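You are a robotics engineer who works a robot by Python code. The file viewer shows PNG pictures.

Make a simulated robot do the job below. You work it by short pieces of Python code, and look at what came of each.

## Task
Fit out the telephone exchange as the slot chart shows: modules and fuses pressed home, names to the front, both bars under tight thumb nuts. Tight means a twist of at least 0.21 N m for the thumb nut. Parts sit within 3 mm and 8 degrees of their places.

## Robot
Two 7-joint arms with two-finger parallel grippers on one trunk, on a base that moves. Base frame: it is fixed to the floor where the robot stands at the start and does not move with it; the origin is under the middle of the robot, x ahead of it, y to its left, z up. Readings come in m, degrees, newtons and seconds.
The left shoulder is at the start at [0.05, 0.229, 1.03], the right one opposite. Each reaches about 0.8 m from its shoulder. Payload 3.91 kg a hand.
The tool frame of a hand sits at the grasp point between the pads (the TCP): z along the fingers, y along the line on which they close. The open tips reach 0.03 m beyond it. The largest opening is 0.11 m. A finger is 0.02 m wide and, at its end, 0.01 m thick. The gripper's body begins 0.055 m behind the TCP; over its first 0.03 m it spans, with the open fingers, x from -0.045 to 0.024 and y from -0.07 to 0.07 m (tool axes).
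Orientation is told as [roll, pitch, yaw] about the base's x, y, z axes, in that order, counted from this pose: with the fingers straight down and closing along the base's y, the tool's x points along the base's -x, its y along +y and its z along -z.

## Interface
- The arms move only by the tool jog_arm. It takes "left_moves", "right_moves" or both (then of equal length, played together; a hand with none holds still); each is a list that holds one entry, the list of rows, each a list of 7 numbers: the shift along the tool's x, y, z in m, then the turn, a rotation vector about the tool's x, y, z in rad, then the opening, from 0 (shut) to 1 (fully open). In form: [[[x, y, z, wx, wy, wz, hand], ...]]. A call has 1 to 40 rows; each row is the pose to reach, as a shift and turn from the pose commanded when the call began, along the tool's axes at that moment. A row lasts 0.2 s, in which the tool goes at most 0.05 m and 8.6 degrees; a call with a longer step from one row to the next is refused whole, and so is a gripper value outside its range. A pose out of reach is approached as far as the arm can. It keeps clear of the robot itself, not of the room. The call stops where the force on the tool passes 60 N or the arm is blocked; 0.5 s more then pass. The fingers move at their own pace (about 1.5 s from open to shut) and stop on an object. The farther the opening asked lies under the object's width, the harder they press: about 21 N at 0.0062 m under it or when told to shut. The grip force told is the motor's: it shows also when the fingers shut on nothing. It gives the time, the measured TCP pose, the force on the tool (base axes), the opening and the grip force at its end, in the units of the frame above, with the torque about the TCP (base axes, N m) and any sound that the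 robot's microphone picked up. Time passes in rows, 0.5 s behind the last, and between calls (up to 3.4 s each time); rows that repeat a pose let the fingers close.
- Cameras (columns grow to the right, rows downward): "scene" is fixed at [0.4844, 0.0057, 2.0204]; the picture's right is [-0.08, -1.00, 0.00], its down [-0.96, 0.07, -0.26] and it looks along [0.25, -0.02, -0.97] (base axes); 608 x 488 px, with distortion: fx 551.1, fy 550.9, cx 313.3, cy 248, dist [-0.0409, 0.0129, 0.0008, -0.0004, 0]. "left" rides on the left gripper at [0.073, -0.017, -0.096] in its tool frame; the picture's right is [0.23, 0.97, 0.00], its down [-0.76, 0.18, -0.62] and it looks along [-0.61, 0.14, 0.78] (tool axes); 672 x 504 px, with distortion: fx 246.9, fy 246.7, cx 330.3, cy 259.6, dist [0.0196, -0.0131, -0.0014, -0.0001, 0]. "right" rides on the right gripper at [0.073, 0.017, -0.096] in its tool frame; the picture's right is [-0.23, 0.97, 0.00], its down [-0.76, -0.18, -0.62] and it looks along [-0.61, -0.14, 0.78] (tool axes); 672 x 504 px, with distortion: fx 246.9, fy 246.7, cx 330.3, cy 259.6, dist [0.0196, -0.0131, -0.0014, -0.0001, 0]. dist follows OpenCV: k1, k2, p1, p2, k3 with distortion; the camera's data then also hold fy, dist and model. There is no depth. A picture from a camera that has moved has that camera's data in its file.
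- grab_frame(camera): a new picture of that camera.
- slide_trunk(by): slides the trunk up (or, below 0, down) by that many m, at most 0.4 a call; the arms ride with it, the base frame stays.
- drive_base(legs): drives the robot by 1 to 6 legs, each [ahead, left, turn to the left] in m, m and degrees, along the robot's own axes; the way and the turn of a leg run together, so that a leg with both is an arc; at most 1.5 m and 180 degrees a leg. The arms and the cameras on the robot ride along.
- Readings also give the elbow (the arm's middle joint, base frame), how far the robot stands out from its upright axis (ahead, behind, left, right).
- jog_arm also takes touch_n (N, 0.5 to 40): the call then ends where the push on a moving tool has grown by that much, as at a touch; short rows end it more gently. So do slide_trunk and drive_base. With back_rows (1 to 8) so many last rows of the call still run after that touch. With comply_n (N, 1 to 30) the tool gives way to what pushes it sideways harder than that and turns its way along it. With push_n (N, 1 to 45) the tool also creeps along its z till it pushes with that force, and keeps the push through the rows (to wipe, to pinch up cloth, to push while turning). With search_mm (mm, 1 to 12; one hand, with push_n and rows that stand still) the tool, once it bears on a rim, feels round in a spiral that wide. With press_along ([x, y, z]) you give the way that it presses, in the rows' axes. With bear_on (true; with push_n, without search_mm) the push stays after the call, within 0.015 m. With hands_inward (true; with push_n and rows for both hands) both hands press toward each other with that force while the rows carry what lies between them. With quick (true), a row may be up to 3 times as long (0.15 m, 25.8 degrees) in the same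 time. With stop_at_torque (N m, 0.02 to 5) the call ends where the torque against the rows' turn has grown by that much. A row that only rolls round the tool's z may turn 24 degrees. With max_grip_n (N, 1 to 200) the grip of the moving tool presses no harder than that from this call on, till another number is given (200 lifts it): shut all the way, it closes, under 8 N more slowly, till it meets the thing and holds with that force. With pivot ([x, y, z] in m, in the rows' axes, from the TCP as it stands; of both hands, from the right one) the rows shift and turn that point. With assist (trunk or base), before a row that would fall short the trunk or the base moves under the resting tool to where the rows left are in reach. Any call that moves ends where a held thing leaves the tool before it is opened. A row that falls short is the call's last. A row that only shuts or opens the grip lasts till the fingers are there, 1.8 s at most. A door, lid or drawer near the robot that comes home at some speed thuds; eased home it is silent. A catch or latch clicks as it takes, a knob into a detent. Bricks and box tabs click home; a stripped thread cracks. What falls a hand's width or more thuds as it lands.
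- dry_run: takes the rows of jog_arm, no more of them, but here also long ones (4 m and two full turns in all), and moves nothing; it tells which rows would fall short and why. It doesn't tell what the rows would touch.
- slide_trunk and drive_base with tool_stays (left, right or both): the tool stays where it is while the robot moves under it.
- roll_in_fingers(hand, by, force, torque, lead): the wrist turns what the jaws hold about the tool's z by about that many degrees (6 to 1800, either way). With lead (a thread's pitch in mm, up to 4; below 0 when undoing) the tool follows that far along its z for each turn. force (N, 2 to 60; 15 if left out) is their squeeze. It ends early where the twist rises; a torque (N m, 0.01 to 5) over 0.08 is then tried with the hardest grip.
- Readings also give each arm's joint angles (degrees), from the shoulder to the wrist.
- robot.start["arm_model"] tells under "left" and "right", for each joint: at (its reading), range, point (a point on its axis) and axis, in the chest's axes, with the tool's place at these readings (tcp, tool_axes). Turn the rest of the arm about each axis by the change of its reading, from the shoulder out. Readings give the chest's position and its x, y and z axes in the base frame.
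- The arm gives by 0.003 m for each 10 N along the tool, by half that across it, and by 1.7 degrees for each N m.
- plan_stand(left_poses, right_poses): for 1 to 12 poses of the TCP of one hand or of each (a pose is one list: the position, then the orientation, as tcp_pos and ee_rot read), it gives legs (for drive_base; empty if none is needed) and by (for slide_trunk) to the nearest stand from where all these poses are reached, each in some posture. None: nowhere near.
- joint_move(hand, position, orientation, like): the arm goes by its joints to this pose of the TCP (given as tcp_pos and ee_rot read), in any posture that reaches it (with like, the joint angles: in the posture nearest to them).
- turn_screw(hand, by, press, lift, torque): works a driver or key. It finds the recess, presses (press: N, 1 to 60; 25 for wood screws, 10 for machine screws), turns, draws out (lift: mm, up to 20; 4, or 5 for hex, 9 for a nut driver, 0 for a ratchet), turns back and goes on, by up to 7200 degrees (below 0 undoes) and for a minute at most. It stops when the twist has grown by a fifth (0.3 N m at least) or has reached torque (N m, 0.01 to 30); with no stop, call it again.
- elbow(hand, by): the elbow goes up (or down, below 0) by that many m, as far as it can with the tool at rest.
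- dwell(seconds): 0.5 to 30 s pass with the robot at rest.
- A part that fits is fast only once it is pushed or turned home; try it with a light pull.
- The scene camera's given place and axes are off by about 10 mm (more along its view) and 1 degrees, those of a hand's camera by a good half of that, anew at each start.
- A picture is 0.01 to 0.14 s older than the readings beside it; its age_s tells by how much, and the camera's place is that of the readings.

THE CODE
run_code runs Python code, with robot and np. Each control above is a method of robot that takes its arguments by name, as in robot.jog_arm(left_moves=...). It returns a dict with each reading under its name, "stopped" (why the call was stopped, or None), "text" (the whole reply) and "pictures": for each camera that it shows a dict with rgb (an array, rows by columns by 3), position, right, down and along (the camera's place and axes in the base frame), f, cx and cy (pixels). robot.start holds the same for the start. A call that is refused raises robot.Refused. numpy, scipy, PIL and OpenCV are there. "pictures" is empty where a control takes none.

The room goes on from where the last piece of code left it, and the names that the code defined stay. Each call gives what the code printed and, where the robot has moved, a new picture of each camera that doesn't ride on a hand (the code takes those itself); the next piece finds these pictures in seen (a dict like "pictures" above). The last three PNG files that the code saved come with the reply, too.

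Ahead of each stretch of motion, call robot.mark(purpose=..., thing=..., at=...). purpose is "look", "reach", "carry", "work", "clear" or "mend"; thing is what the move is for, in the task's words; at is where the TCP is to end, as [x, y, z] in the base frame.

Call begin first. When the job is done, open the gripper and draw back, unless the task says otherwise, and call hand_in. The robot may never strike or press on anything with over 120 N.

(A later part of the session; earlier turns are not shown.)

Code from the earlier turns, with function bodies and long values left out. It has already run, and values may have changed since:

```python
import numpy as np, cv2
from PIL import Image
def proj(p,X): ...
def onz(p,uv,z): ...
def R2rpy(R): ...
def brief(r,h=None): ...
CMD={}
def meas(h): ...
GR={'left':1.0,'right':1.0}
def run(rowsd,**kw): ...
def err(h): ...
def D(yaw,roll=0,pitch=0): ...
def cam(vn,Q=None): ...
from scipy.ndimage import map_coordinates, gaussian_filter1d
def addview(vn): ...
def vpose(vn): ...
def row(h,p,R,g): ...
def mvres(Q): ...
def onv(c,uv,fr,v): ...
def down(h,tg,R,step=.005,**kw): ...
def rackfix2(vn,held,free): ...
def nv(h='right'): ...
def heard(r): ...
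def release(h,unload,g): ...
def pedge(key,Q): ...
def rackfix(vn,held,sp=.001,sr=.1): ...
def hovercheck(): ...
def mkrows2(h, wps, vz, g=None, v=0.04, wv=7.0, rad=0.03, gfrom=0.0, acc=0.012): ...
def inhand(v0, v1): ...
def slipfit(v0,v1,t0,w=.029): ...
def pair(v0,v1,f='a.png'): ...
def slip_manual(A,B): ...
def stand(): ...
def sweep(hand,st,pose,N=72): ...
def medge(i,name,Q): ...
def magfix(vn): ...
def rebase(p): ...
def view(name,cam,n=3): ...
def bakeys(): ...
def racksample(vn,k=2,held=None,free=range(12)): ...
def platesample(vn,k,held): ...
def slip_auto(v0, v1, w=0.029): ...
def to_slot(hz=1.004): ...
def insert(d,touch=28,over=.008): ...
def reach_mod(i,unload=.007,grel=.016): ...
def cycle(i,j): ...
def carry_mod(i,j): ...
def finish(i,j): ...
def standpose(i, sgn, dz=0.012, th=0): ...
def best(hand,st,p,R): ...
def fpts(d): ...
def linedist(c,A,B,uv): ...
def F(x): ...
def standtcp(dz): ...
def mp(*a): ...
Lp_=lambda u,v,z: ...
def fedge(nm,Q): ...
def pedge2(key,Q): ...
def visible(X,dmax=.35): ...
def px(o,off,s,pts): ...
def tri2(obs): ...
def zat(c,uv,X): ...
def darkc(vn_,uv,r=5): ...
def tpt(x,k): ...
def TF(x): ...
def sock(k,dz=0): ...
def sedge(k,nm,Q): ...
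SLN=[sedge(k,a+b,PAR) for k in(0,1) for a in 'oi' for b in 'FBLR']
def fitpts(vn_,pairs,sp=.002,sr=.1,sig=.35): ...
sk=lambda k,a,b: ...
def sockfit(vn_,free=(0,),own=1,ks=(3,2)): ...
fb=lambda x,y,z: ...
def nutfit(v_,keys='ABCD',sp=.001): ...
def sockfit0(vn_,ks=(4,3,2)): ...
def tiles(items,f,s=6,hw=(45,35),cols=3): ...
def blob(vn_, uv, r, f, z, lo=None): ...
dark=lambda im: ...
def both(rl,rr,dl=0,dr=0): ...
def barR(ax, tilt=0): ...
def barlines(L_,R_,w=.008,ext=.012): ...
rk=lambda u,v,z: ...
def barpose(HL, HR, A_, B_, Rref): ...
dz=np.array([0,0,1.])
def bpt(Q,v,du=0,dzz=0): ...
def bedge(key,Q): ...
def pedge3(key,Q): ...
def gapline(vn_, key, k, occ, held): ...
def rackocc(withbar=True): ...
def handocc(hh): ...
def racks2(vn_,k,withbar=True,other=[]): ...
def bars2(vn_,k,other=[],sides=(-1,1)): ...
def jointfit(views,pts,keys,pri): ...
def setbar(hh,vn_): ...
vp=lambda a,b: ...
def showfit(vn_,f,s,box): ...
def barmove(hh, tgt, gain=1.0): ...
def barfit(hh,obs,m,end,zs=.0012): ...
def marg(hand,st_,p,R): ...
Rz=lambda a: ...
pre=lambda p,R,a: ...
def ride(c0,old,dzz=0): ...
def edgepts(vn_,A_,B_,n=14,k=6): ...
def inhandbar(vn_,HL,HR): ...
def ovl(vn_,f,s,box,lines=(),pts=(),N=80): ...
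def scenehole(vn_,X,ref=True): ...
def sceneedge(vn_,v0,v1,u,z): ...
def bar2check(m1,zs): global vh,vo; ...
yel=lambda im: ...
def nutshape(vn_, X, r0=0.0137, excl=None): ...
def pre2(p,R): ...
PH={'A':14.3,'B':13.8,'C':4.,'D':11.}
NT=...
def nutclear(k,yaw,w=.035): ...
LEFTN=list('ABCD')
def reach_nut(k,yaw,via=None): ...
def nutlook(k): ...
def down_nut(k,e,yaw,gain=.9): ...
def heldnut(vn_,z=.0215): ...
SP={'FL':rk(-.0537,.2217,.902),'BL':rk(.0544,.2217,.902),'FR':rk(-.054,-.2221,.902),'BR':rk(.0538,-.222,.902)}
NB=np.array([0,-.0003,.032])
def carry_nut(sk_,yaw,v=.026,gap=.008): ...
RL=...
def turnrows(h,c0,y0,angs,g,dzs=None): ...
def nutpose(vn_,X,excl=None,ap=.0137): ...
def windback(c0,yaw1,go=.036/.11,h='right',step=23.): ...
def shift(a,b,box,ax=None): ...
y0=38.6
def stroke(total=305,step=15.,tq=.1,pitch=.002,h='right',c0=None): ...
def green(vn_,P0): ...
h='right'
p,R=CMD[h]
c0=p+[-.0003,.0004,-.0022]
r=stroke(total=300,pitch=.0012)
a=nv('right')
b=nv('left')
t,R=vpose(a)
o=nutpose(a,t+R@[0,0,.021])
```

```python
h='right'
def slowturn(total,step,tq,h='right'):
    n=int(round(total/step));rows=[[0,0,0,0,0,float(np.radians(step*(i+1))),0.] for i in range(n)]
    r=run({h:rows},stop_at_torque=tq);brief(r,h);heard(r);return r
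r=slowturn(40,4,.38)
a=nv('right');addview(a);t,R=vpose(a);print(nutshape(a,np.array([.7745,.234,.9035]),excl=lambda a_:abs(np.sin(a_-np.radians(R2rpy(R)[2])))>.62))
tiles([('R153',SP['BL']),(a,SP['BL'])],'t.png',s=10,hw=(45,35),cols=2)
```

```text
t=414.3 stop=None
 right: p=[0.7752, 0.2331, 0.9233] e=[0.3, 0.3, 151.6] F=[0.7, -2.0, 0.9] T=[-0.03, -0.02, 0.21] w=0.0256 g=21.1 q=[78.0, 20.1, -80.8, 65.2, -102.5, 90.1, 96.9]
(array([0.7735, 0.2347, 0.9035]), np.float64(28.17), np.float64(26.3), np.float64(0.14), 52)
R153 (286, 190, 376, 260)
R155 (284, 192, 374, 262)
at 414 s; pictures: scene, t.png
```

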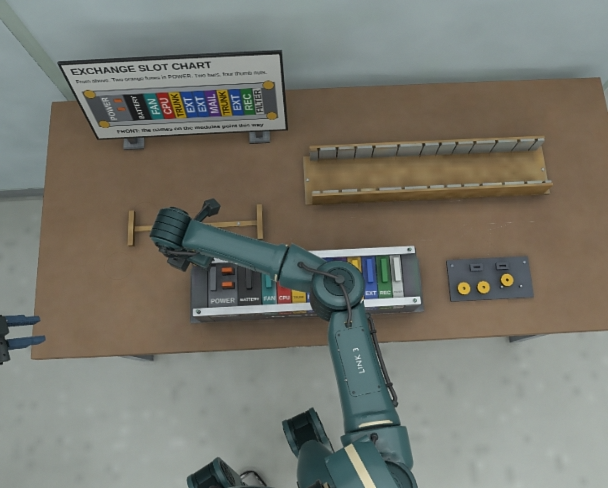

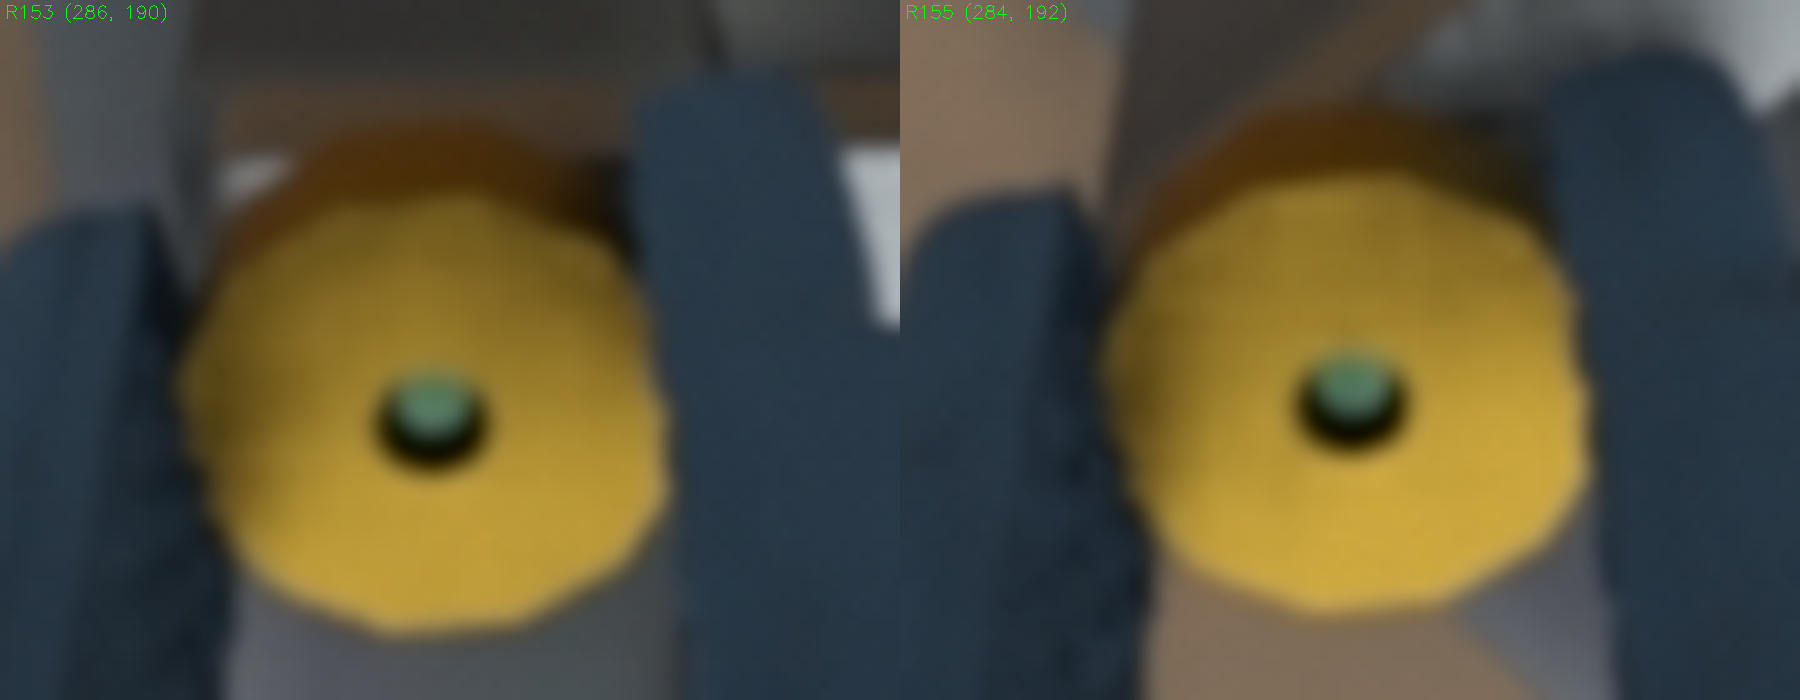

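```python
r=slowturn(32,4,.13)
a=nv('right');addview(a);t,R=vpose(a);print(nutshape(a,np.array([.7745,.234,.9035]),excl=lambda a_:abs(np.sin(a_-np.radians(R2rpy(R)[2])))>.62))
tiles([('R155',SP['BL']),(a,SP['BL'])],'t.png',s=10,hw=(45,35),cols=2)
```

```text
t=416.3 stop=None
 right: p=[0.7748, 0.2326, 0.9232] e=[0.3, 0.2, 119.8] F=[-1.1, -3.8, 1.5] T=[-0.17, -0.03, 0.27] w=0.0256 g=20.6 q=[77.0, 19.9, -79.0, 65.1, -103.7, 91.0, 128.5]
(array([0.774 , 0.2348, 0.9035]), np.float64(27.95), np.float64(25.6), np.float64(0.15), 50)
R155 (284, 192, 374, 262)
R156 (283, 192, 373, 262)
at 416 s; pictures: scene, t.png
```

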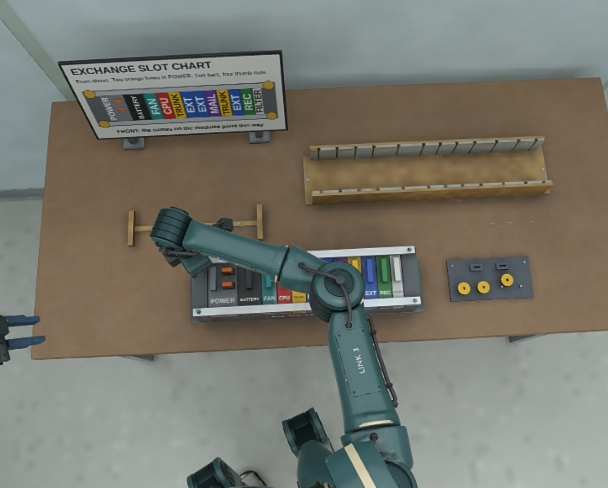

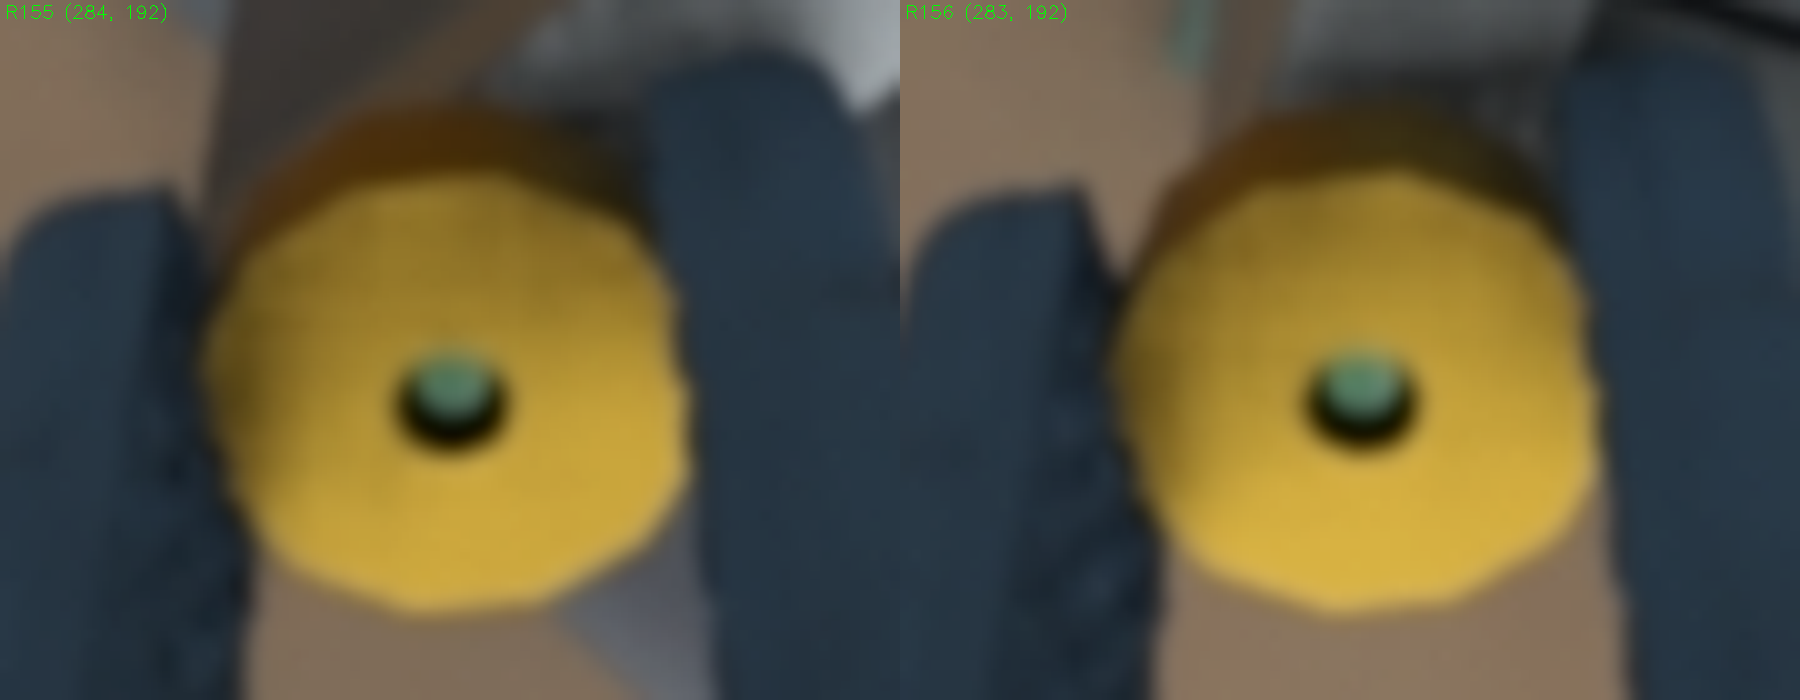

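```python
r=slowturn(20,4,.25)
a=nv('right');addview(a);t,R=vpose(a);print(nutshape(a,np.array([.7745,.234,.9035]),excl=lambda a_:abs(np.sin(a_-np.radians(R2rpy(R)[2])))>.62))
print(LEFTN,NT,PH)
for k in 'ABC': print(k,[(y,nutclear(k,y)) for y in (PH[k]-90,PH[k]-60,PH[k]-30,PH[k])])
```

```text
t=417.8 stop=None
 right: p=[0.7742, 0.2329, 0.9229] e=[0.3, 0.4, 99.7] F=[-3.7, -5.4, -0.1] T=[-0.19, 0.0, 0.29] w=0.0257 g=20.5 q=[76.4, 19.6, -78.0, 64.9, -104.7, 91.8, 148.4]
(array([0.7743, 0.2348, 0.9035]), np.float64(28.05), np.float64(5.1), np.float64(0.14), 52)
['A', 'B', 'C', 'D'] {'A': array([ 0.6916, -0.3408,  0.7999]), 'B': array([ 0.691 , -0.3852,  0.7999]), 'C': array([ 0.7039, -0.4414,  0.7999]), 'D': array([ 0.7347, -0.3375,  0.7999])} {'A': 14.3, 'B': 13.8, 'C': 4.0, 'D': 11.0}
A [(-75.7, (np.float64(0.3), np.float64(23.9))), (-45.7, (np.float64(4.2), np.float64(35.7))), (-15.7, (np.float64(0.7), np.float64(34.9))), (14.3, (np.float64(0.7), np.float64(22.8)))]
B [(-76.2, (np.float64(19.3), np.float64(10.4))), (-46.2, (np.float64(7.6), np.float64(12.9))), (-16.2, (np.float64(0.6), np.float64(13.1))), (13.8, (np.float64(0.7), np.float64(12.8)))]
C [(-86.0, (np.float64(33.4), np.float64(0.0))), (-56.0, (np.float64(29.5), np.float64(0.0))), (-26.0, (np.float64(16.9), np.float64(5.8))), (4.0, (np.float64(14.7), np.float64(4.0)))]
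at 418 s; pictures: scene
```

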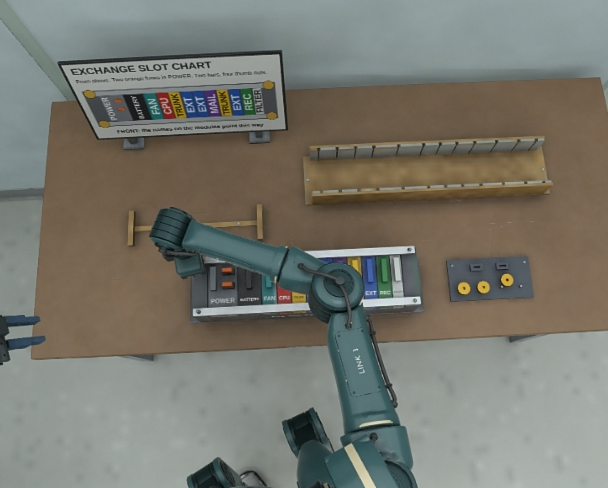

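```python
LEFTN.remove('D')
def unwrap(rows):
    pv=np.zeros(3)
    for rw in rows:
        v=np.array(rw[3:6]);n=np.linalg.norm(v)
        if n>1e-6:
            w=v*(1-2*np.pi/n)
            if np.linalg.norm(w-pv)<np.linalg.norm(v-pv): v=w
        rw[3:6]=[float(x) for x in v];pv=v
    return rows
def next_nut(k,yaw,turn):
    # turn: yaw change in degrees (counter-clockwise > 0) from the present yaw to yaw
    h='right';R=D(yaw);tg=NT[k]+dz*(.0294-.0085);hov=tg+dz*.018;p0,R0=CMD[h];y0=R2rpy(R0)[2];assert abs((y0+turn-yaw+180)%360-180)<1
    robot.mark(purpose='reach',thing='thumb nut',at=tg.tolist())
    g=.035/.11;a_=np.r_[p0[:2],.975];b_=np.r_[tg[0],tg[1]+.005,.975]
    wps=[(np.r_[p0[:2],.945],D(y0)),(a_,D(y0+turn*.05)),((a_+b_)/2,D(y0+turn*.48)),(b_,D(y0+turn*.9)),(hov+dz*.03,R),(hov,R)]
    rows=[[0,0,0,0,0,0,g]]+unwrap(mkrows2(h,wps,lambda p,u:1,g=g,v=.04,wv=8,rad=[.005,.028,.02,.06,.01],acc=.01))
    tx=robot.dry_run(right_moves=[rows[:40]])['text'];print(len(rows),tx);assert tx.startswith('every row') and len(rows)<=40
    r=run({h:rows});brief(r,h);heard(r);print(err(h));assert not r['stopped']
    return nutlook(k)
y0=R2rpy(CMD['right'][1])[2];print(y0,err('right'))
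vn,e=next_nut('B',-76.2,(-76.2-y0)%360)
b=nv('left')
tiles([(vn,NT['B']),(b,SP['BL'])],'t.png',s=8,hw=(55,45),cols=2)
```

```text
99.19998782513687 (array([ 0.4, -1.6, -0.9]), array([-0.25,  0.27,  0.5 ]))
30 every row is in reach
t=424.7 stop=None
 right: p=[0.6945, -0.3861, 0.8376] e=[-0.2, 0.2, -76.1] F=[-0.1, -0.5, -0.2] T=[0.02, 0.01, 0.0] w=0.0354 g=0.0 q=[65.9, 99.9, -101.2, 80.7, -78.6, 56.6, -102.7]
(array([ 3.5, -0.9, -1.2]), array([0.15, 0.24, 0.1 ]))
R158 nut top in tool [ 1.29 -2.75 37.71] hole 5.79 seen-model [ 0.37 -0.22  0.  ]
R158 (268, 166, 378, 256)
L159 (271, 219, 381, 309)
at 425 s; pictures: scene, t.png
```

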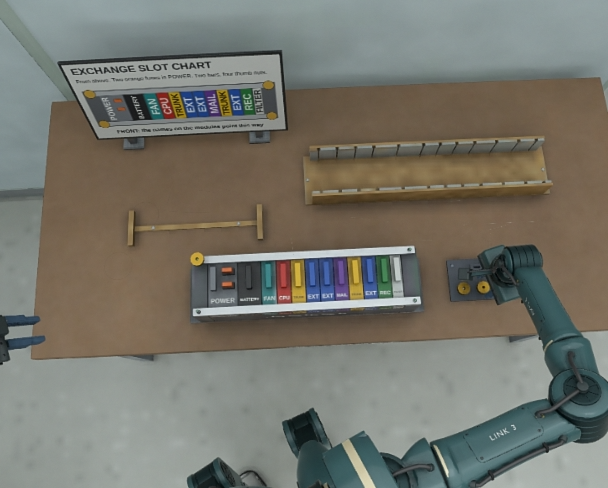

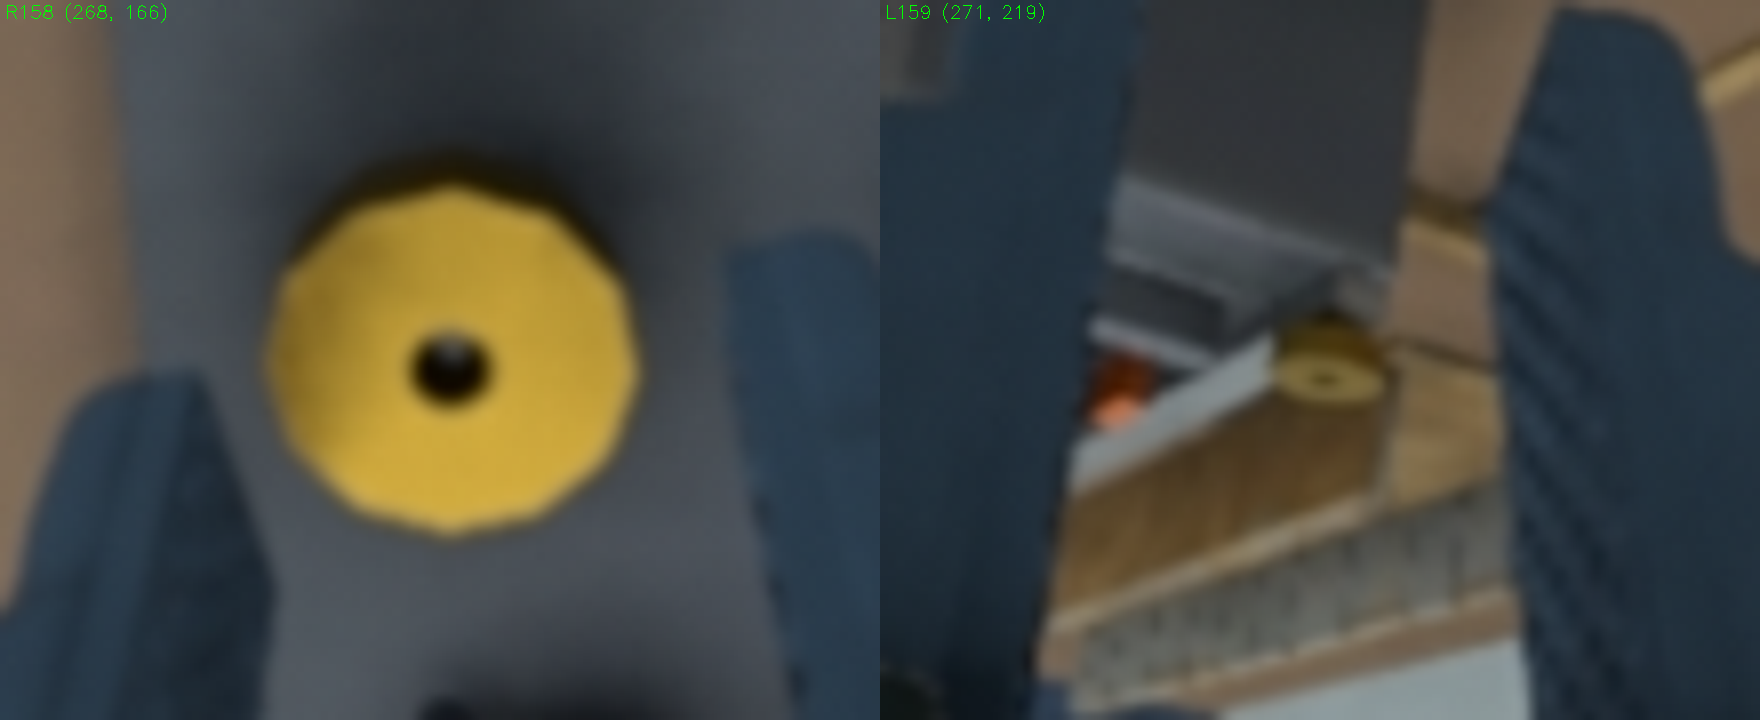

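```python
vn,e=down_nut('B',e,-76.2);nutpose(vn,NT['B'])
tiles([(vn,NT['B'])],'t.png',s=8,hw=(55,45),cols=1)
```

```text
t=425.9 stop=None
 right: p=[0.6918, -0.3858, 0.8208] e=[-0.2, 0.2, -76.1] F=[0.3, 0.4, 0.0] T=[-0.01, 0.02, -0.01] w=0.0354 g=0.1 q=[64.6, 98.4, -103.3, 79.6, -77.2, 53.4, -103.2]
(array([ 2.95, -1.04, -0.  ]), array([0.15, 0.24, 0.1 ]))
R160 nut top in tool [ 1.39 -0.13 20.91] hole 5.73 seen-model [0.25 0.78 0.  ]
R160 top [ 0.6913 -0.3846  0.7997] tilt(normal xy) deg [0.3 0.5] phase 13.9 rms 0.06 180 | in tool [ 1.2 -0.2 21.1] [0.6 0.2]
R160 (272, 181, 382, 271)
at 426 s; pictures: scene, t.png
```

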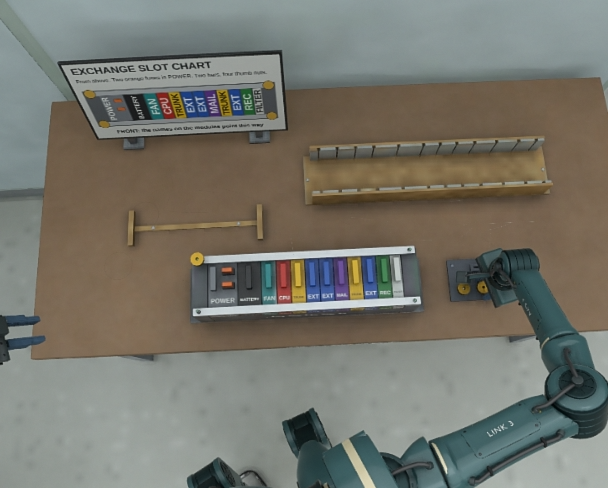

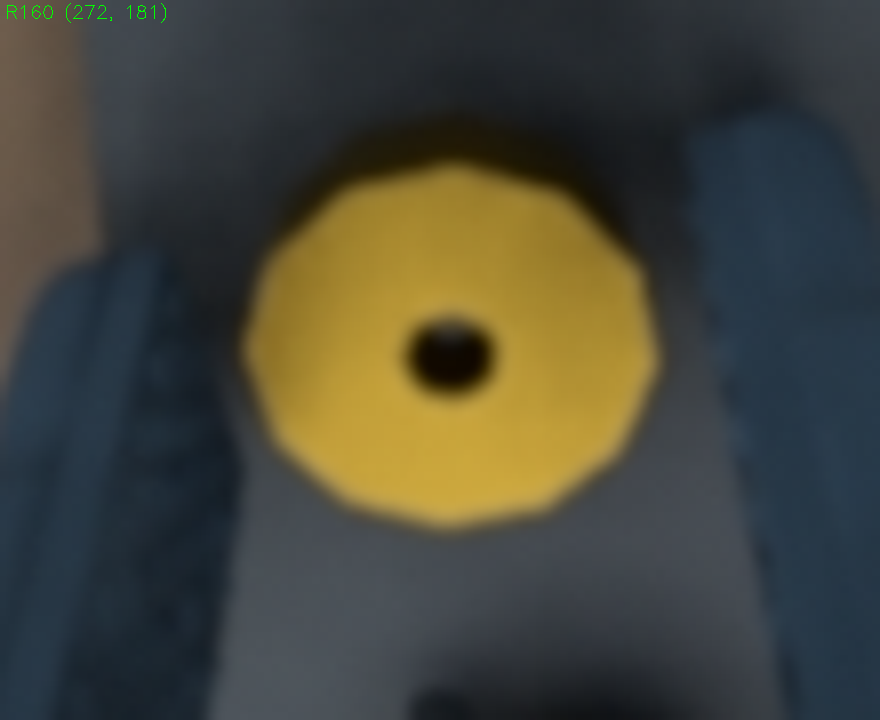

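```python
h='right'
r=run({h:[[.0014,0,0,0,0,0,GR[h]],[.0014,0,0,0,0,0,0.]]});brief(r,h);heard(r);print(err(h))
vn=nv('right');addview(vn);e=heldnut(vn,.021)
tiles([(vn,NT['B'])],'t.png',s=8,hw=(55,45),cols=1)
```

```text
t=426.6 stop=None
 right: p=[0.6918, -0.3837, 0.8199] e=[-0.2, 0.2, -76.1] F=[0.3, -0.1, 0.7] T=[0.02, 0.01, 0.04] w=0.025 g=20.9 q=[64.5, 98.3, -103.4, 79.6, -77.3, 53.2, -103.0]
(array([ 3.28, -0.3 , -0.9 ]), array([0.15, 0.24, 0.1 ]))
R161 hole in tool [-0.61 -0.4  21.  ] outline [-0.55 -0.31 21.  ] 27.81 phase -6.1 (np.float64(0.12), 52)
R161 (272, 185, 382, 275)
at 427 s; pictures: scene, t.png
```

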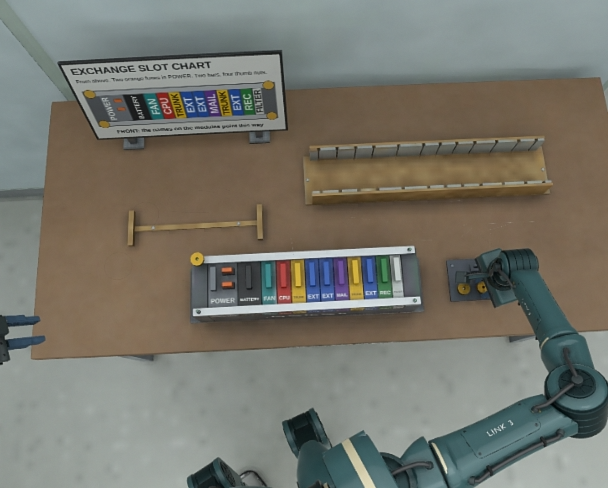

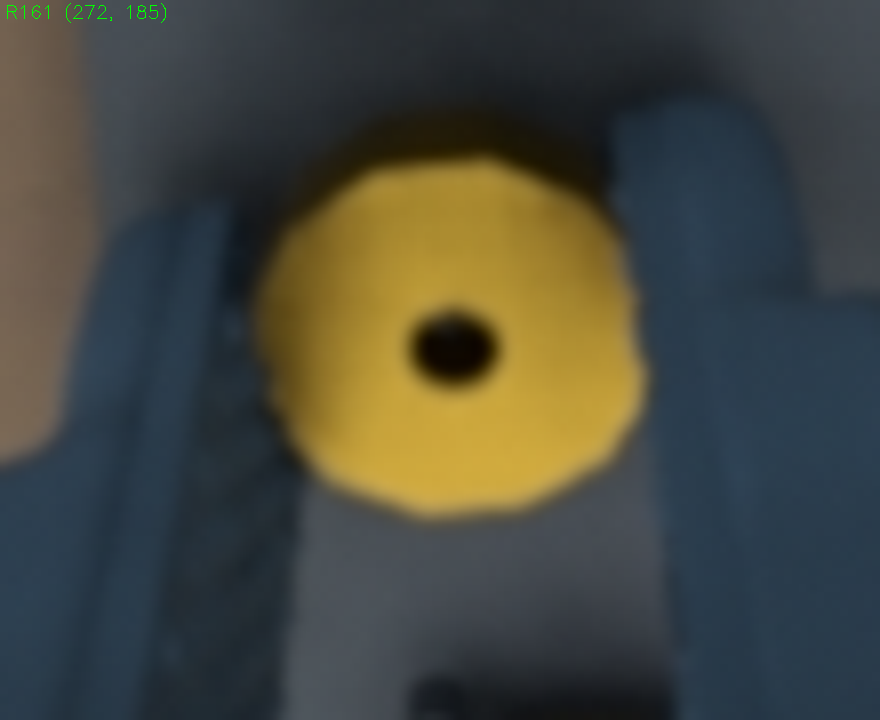

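```python
h='right';p,R=CMD[h];CMD[h]=(p+[.002,-.0005,0],R);LEFTN.remove('B')
def carry_nut(sk_,yaw,v=.026,gap=.006,off=(0,0,0)):
    h='right';R=D(yaw);hov=SP[sk_]+dz*gap-R@NB+off;p0,R0=CMD[h]
    robot.mark(purpose='carry',thing='thumb nut',at=(SP[sk_]-R@NB-dz*.003).tolist())
    y0=R2rpy(R0)[2];dy=(yaw-y0+180)%360-180
    wps=[(p0+dz*.03,R0),(np.r_[p0[0],p0[1]+.01,.972],D(y0+dy*.3)),(np.r_[hov[:2],.972],R),(hov,R)]
    rows=mkrows2(h,wps,lambda p,u:1,v=v,rad=[.01,.06,.026],acc=.005)
    tx=robot.dry_run(right_moves=[rows])['text'];print(len(rows),tx);assert tx.startswith('every row')
    r=run({h:rows});brief(r,h);heard(r);print(err(h));return r
r=carry_nut('BR',5)
vn=nv('right');addview(vn);e=heldnut(vn,.021)
print([type(x) for x in (RL,SLN)])
ovl(vn,'r.png',4,(180,100,480,320),lines=RL,pts=[SP['BR'],SP['FR']])
```

```text
21 every row is in reach
t=431.3 stop=None
 right: p=[0.7682, -0.2125, 0.9391] e=[0.0, 0.1, 5.2] F=[-0.2, -0.9, -0.6] T=[-0.01, 0.0, -0.02] w=0.025 g=21.3 q=[71.0, 87.4, -79.2, 93.7, -91.3, 82.1, -154.7]
(array([ 2.22, -1.93, -0.9 ]), array([-0.01,  0.1 ,  0.2 ]))
R162 hole in tool [-0.64 -0.42 21.  ] outline [-0.3  -0.66 21.  ] 28.25 phase -6.2 (np.float64(0.41), 48)
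[<class 'list'>, <class 'list'>]
at 431 s; pictures: scene, r.png
```

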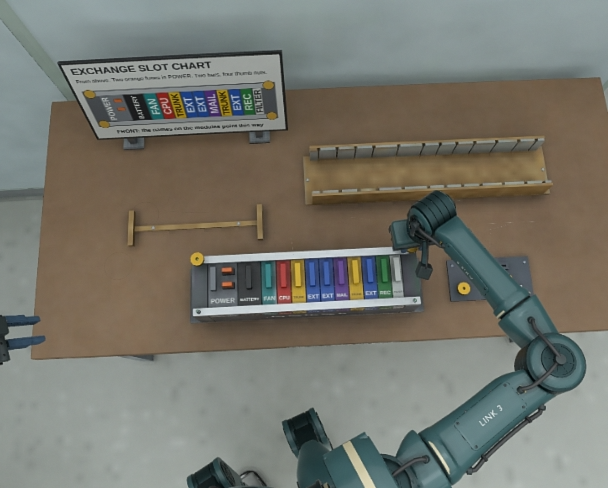

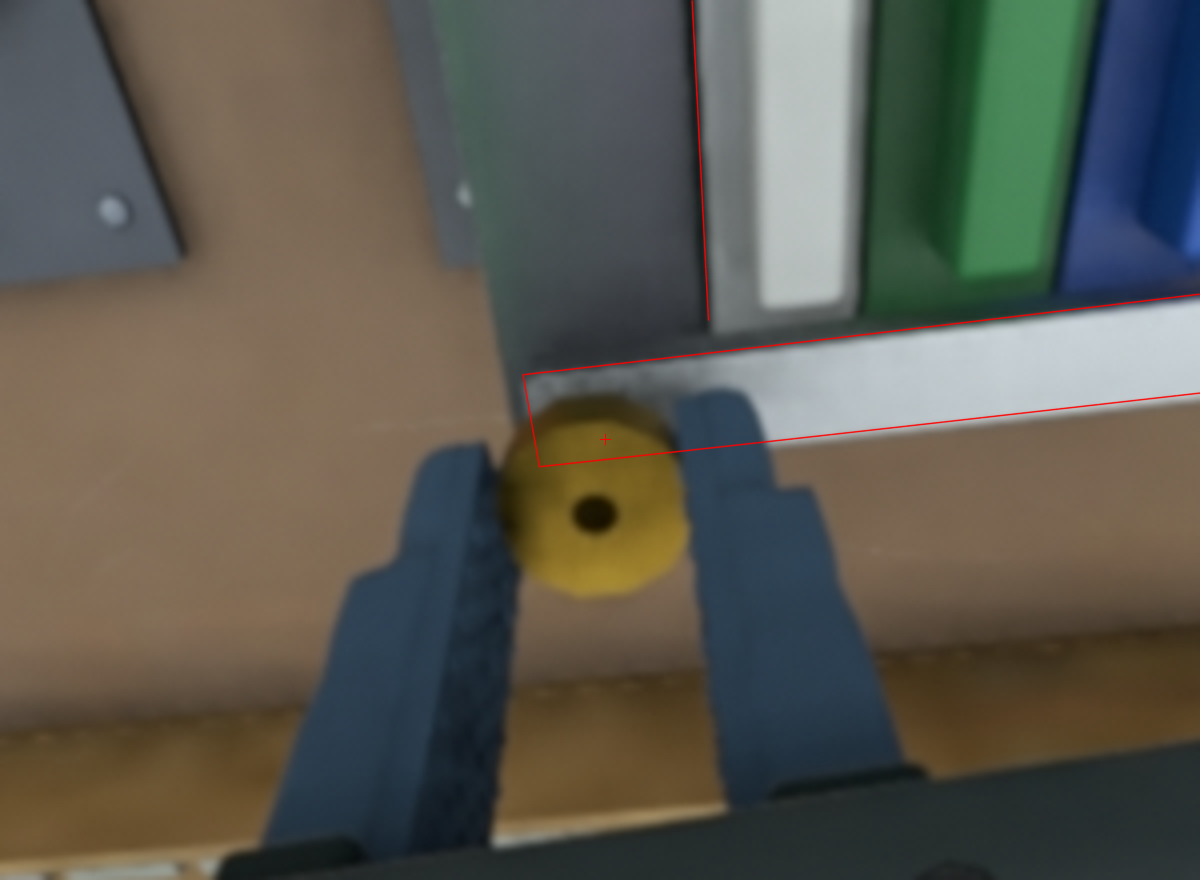

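```python
h='right';p,R=CMD[h];q=p+[-.0017,.0017,0]
rows=[row(h,np.r_[q[:2],z],R,0.) for z in (.939,.937,.935,.933,.931,.929,.927,.925)]
r=run({h:rows},touch_n=4);brief(r,h);heard(r);print(err(h))
vn=nv('right');addview(vn);e=heldnut(vn,.021)
ovl(vn,'r.png',6,(240,150,420,290),lines=RL,pts=[SP['BR'],SP['FR']])
```

```text
t=433.4 stop=stopped in row 8 (right hand): the force on the tool changed by as much as was asked; the commanded pose now lies on the row's line, as far along as the tool got
 right: p=[0.7649, -0.2092, 0.9289] e=[0.0, 0.1, 5.2] F=[0.0, -0.9, 0.1] T=[-0.05, -0.02, -0.03] w=0.025 g=20.6 q=[69.9, 87.3, -79.6, 93.9, -91.6, 80.6, -154.3]
(array([0., 0., 0.]), array([0., 0., 0.]))
R163 hole in tool [-0.52 -0.38 21.  ] outline [-0.38 -0.49 21.  ] 27.97 phase -6.1 (np.float64(0.34), 51)
at 433 s; pictures: scene, r.png
```

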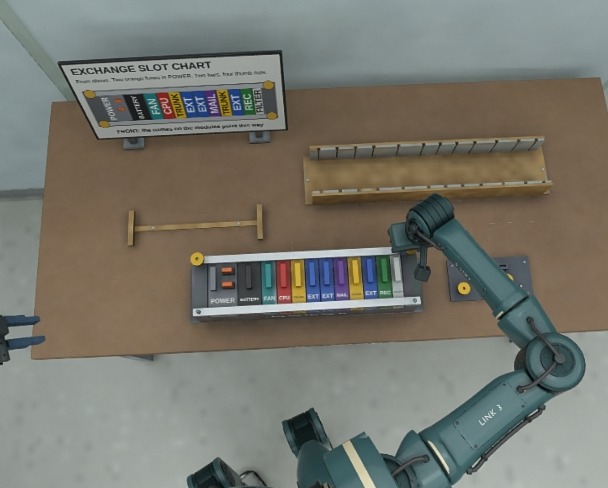

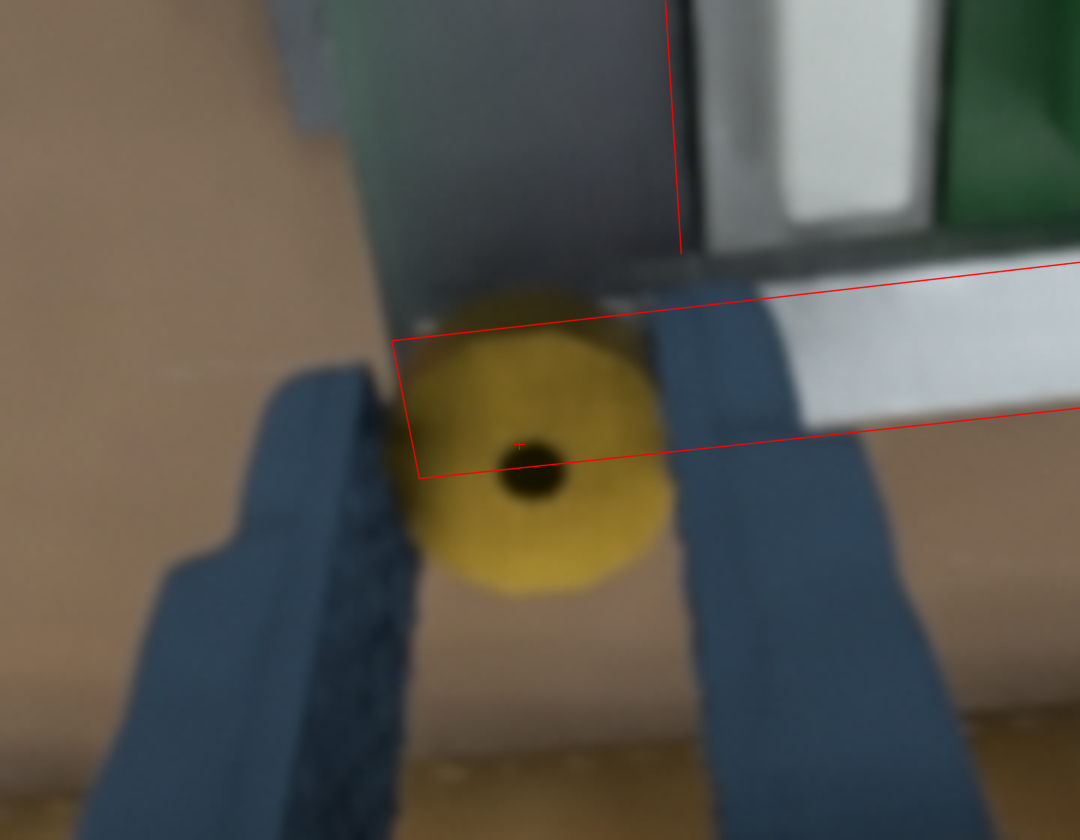

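```python
h='right';p,R=CMD[h]
robot.mark(purpose='work',thing='thumb nut',at=[float(p[0]),float(p[1]),.922])
def pushturn(total=305,push=5,h='right'):
    p,R=CMD[h];y0=R2rpy(R)[2];angs=[5,15]+list(np.linspace(15,total,int(np.ceil((total-15)/21))+1)[1:])
    r=run({h:turnrows(h,p,y0,angs,0.)},push_n=push,stop_at_torque=.15);brief(r,h);heard(r)
    if not r['stopped']: CMD[h]=(np.r_[p[:2],r[h+'_tcp_pos'][2]-.0003*r[h+'_force'][2]-.001],D(y0-total))
    return r
def phase(vn_,z=.0205):
    t,R=vpose(vn_);X=t+R@[0,0,z];o=blob(vn_,proj(cam(vn_),X)[0],.008,lambda im:-yel(im),X[2]);yw=np.arctan2(R[1,0],R[0,0])
    s=nutshape(vn_,o[0],excl=lambda a_:abs(np.sin(a_-yw))>.62);print(vn_,'hole px',np.round(o[2],1),'phase',s[2],'rms',s[3],'green',green(vn_,o[0]));return s[2]
r=pushturn(308)
a=nv('right');addview(a);ph=phase(a)
tiles([('R163',SP['BR']),(a,SP['BR'])],'t.png',s=10,hw=(45,35),cols=2)
```

```text
t=437.2 stop=None
 right: p=[0.7657, -0.2092, 0.928] e=[-0.4, 0.1, 57.3] F=[2.0, -3.1, 3.1] T=[0.01, 0.05, 0.01] w=0.025 g=21.2 q=[58.5, 87.2, -67.9, 94.3, -92.5, 80.7, 154.0]
R164 hole px [328.3 227.8] phase 23.3 rms 0.21 green (np.float64(1.91), np.float64(1.0))
R163 (281, 188, 371, 258)
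R164 (281, 185, 371, 255)
at 437 s; pictures: scene, t.png
```

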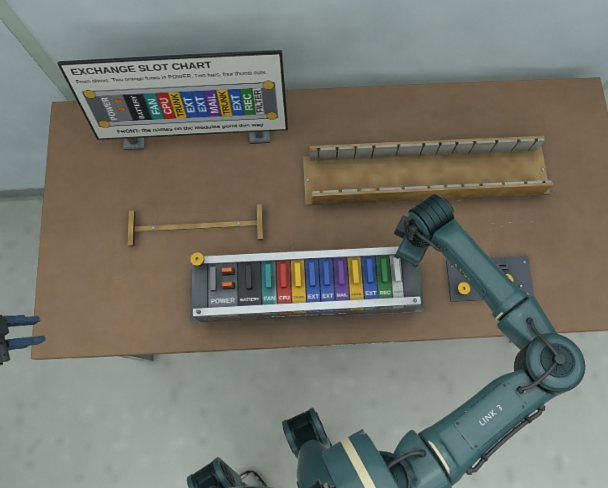

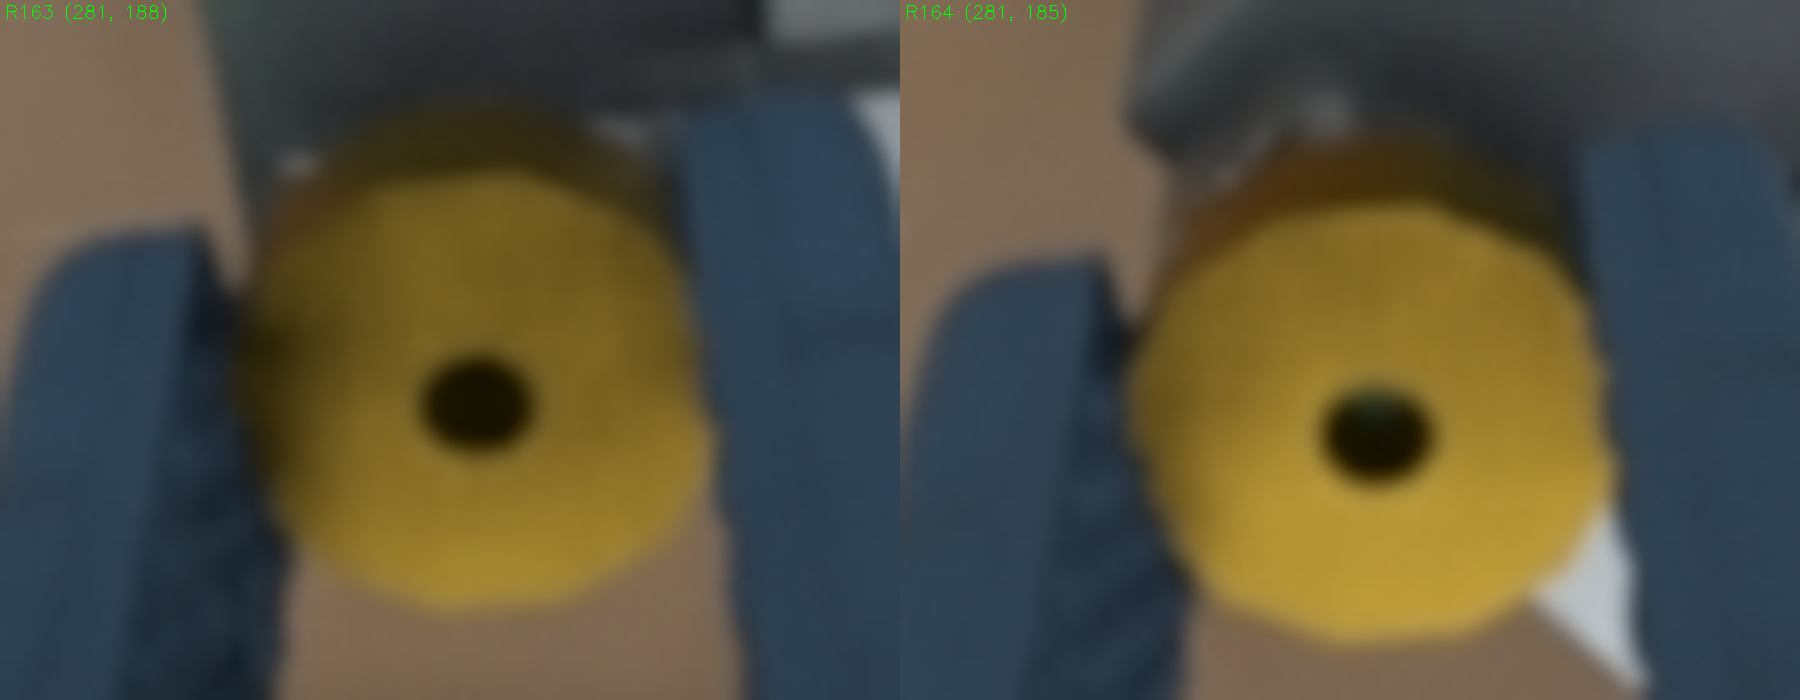

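```python
a,o=windback(np.array([.7657,-.2097,.927]),22.);print(green(a,o[0]))
tiles([(a,SP['BR'])],'t.png',s=10,hw=(45,35),cols=1)
```

```text
t=441.4 stop=None
 right: p=[0.7646, -0.2101, 0.9271] e=[0.1, -0.1, -7.6] F=[0.0, 0.1, -0.5] T=[0.02, 0.01, 0.0] w=0.0363 g=0.1 q=[50.4, 87.1, -59.6, 94.3, -92.6, 80.8, -141.1]
(array([-1.1, -0.4,  0.1]), array([ 0.09, -0.11,  0.4 ]))
R165 top [ 0.7659 -0.2111  0.9059] tilt(normal xy) deg [-0.9  0.6] phase 20.0 rms 0.09 180 | in tool [-1.4 -0.9 21.2] [0.9 0.6]
None
R165 (283, 190, 373, 260)
at 441 s; pictures: scene, t.png
```

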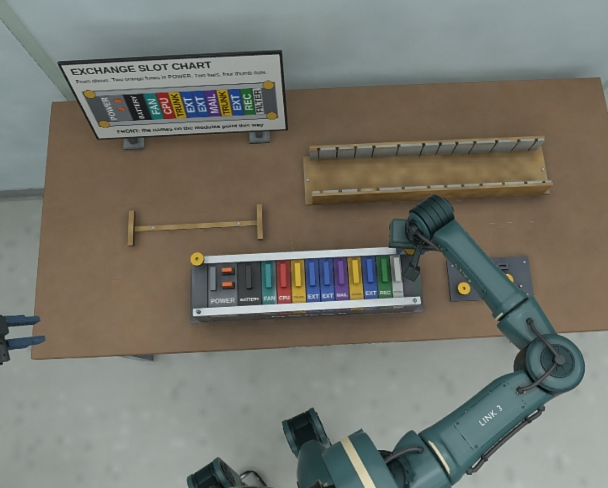

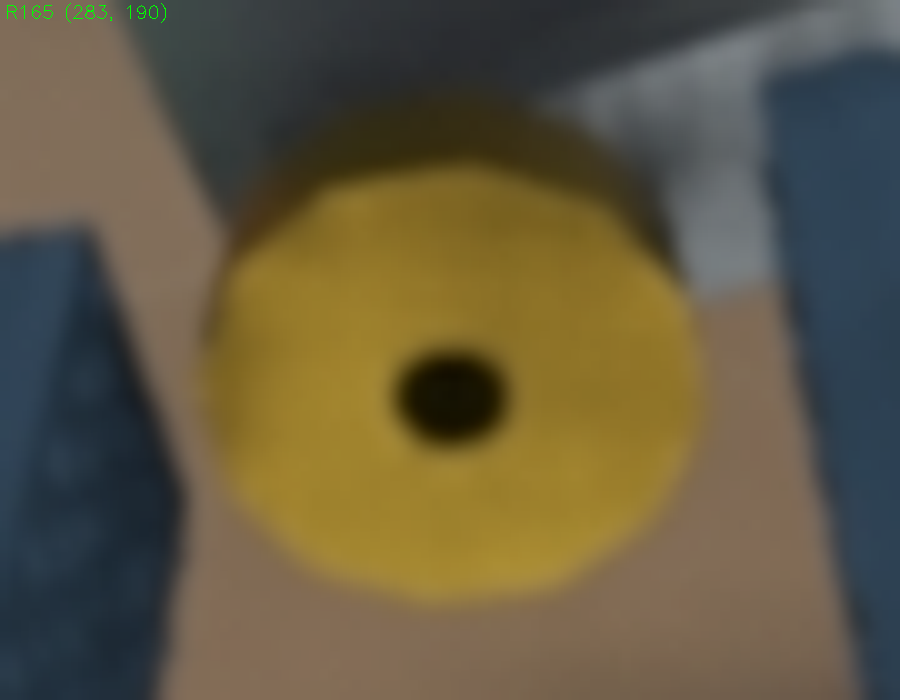

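```python
def regrip(o,ztool=.0205,gain=.7,h='right'):
    p,R=CMD[h];pm,Rm=meas(h);d=o[0]-(pm+Rm@[0,-.0003,ztool]);c0=p+gain*d;y=R2rpy(R)[2];dy=(o[2]+2-y+15)%30-15
    r=run({h:[row(h,c0,D(y+dy),GR[h]),row(h,c0,D(y+dy),0.)]});brief(r,h);heard(r);print(err(h));return r
regrip(o)
r=pushturn(300)
a=nv('right');addview(a);ph=phase(a)
tiles([(a,SP['BR'])],'t.png',s=10,hw=(45,35),cols=1)
```

```text
t=442.0 stop=None
 right: p=[0.7643, -0.2097, 0.9268] e=[0.0, -0.1, -7.7] F=[-0.2, -1.2, 0.2] T=[-0.02, 0.0, 0.03] w=0.0271 g=21.0 q=[50.3, 87.1, -59.7, 94.2, -92.7, 80.6, -141.1]
(array([-2.31,  0.52,  0.26]), array([-0.01, -0.1 ,  0.33]))
t=445.7 stop=None
 right: p=[0.7659, -0.2107, 0.9271] e=[-0.1, 0.1, 52.1] F=[-1.5, 0.7, 5.2] T=[0.0, 0.05, -0.01] w=0.0271 g=21.0 q=[43.2, 86.5, -52.2, 93.8, -93.2, 81.4, 159.0]
R166 hole px [328.3 229.9] phase 22.0 rms 0.2 green (np.float64(1.99), np.float64(2.0))
R166 (283, 188, 373, 258)
at 446 s; pictures: scene, t.png
```

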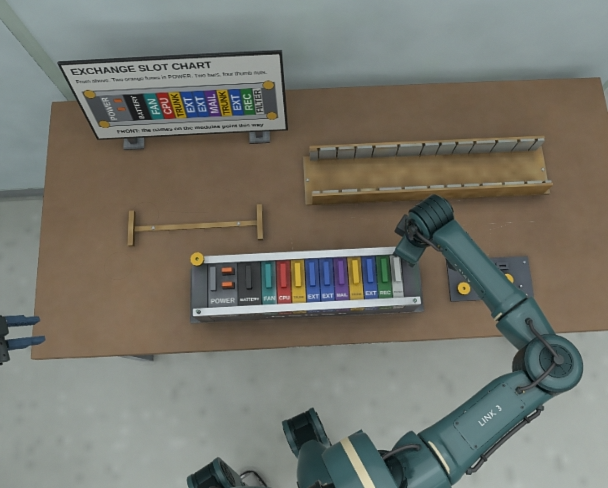

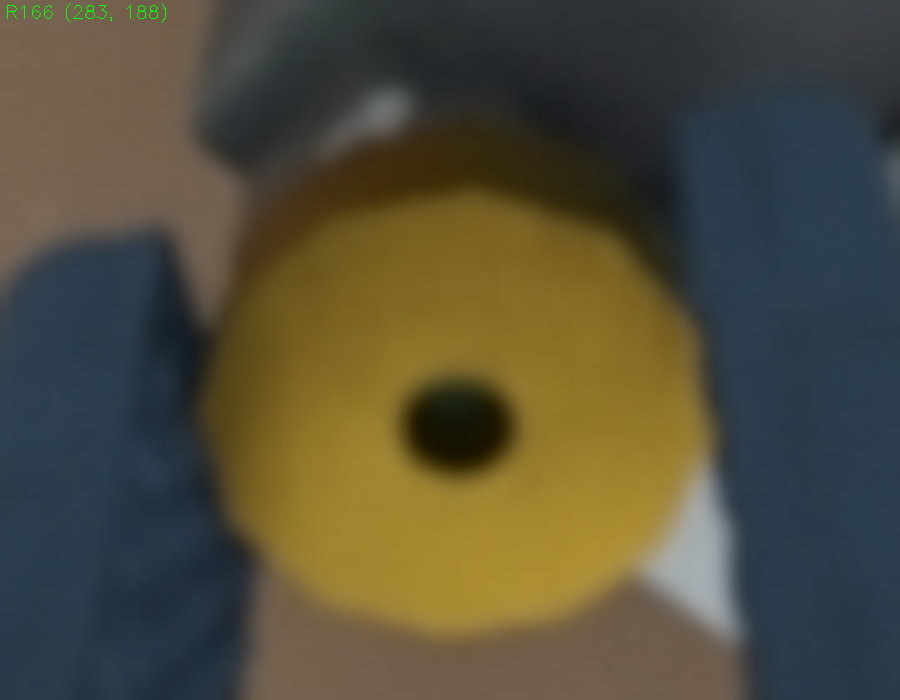

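```python
def holeprof(vn_,z=.0205):
    t,R=vpose(vn_);c=cam(vn_);X=t+R@[0,0,z];im=c['rgb'].astype(float);o=blob(vn_,proj(c,X)[0],.009,lambda im:-yel(im),X[2]);u=o[2]
    s=np.arange(-8,8.01,.125);xx,yy=np.meshgrid(s,s);P=np.stack([map_coordinates(im[...,k],[u[1]+yy,u[0]+xx],order=3) for k in range(3)],-1)
    return P,u
L=['R134','R136','R138','R142','R144','R145','R147','R149','R150','R152','R153','R157','R163','R164','R165','R166'];ims=[]
for v_ in L:
    P,u=holeprof(v_);b=P[:,56:73].mean(1);s=np.arange(-8,8.01,.125);g=b[:,2]+.0;m=(s>-4)&(s<3.5);gi=np.where(m)[0];k=gi[np.argmax(g[gi])];lo=g[(s>2.5)&(s<3.6)].min()
    j=k+np.argmax(g[k:]<(g[k]+lo)/2);print(v_,np.round(u,1),'peak',s[k],round(g[k]-lo,1),'edge',s[j])
    im=np.clip((np.clip(P,0,255)/255)**.6*255,0,255).astype(np.uint8);im=cv2.resize(im,(230,230));cv2.putText(im,v_,(5,18),0,.6,(0,0,255),1);ims.append(im)
Image.fromarray(np.vstack([np.hstack(ims[:8]),np.hstack(ims[8:])])).save('a.png')
```

```text
R134 [328.4 227.8] peak -3.875 1.9 edge -3.75
R136 [327.6 227.5] peak -3.875 20.3 edge -3.375
R138 [327.1 224.8] peak -2.25 30.7 edge -0.5
R142 [328.7 225.7] peak -3.875 11.8 edge -3.125
R144 [327.8 225.4] peak -3.875 28.3 edge -0.75
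R145 [326.6 226.2] peak -3.875 60.8 edge 0.375
R147 [329.5 233. ] peak -3.875 44.0 edge -0.25
R149 [328.2 227.2] peak -3.875 49.3 edge 0.125
R150 [325.6 225.3] peak -3.75 65.4 edge 1.375
R152 [330.  224.5] peak -2.125 68.4 edge 0.875
R153 [328.7 231.6] peak -1.0 98.5 edge 1.375
R157 [328.1 231. ] peak -1.0 105.6 edge 1.75
R163 [327.5 227.7] peak -3.875 8.6 edge -3.5
R164 [328.3 227.8] peak -3.875 35.4 edge -1.75
R165 [327.9 229.3] peak -3.875 8.4 edge -3.5
R166 [328.3 229.9] peak -3.875 28.1 edge -1.125
at 446 s; pictures: a.png
```

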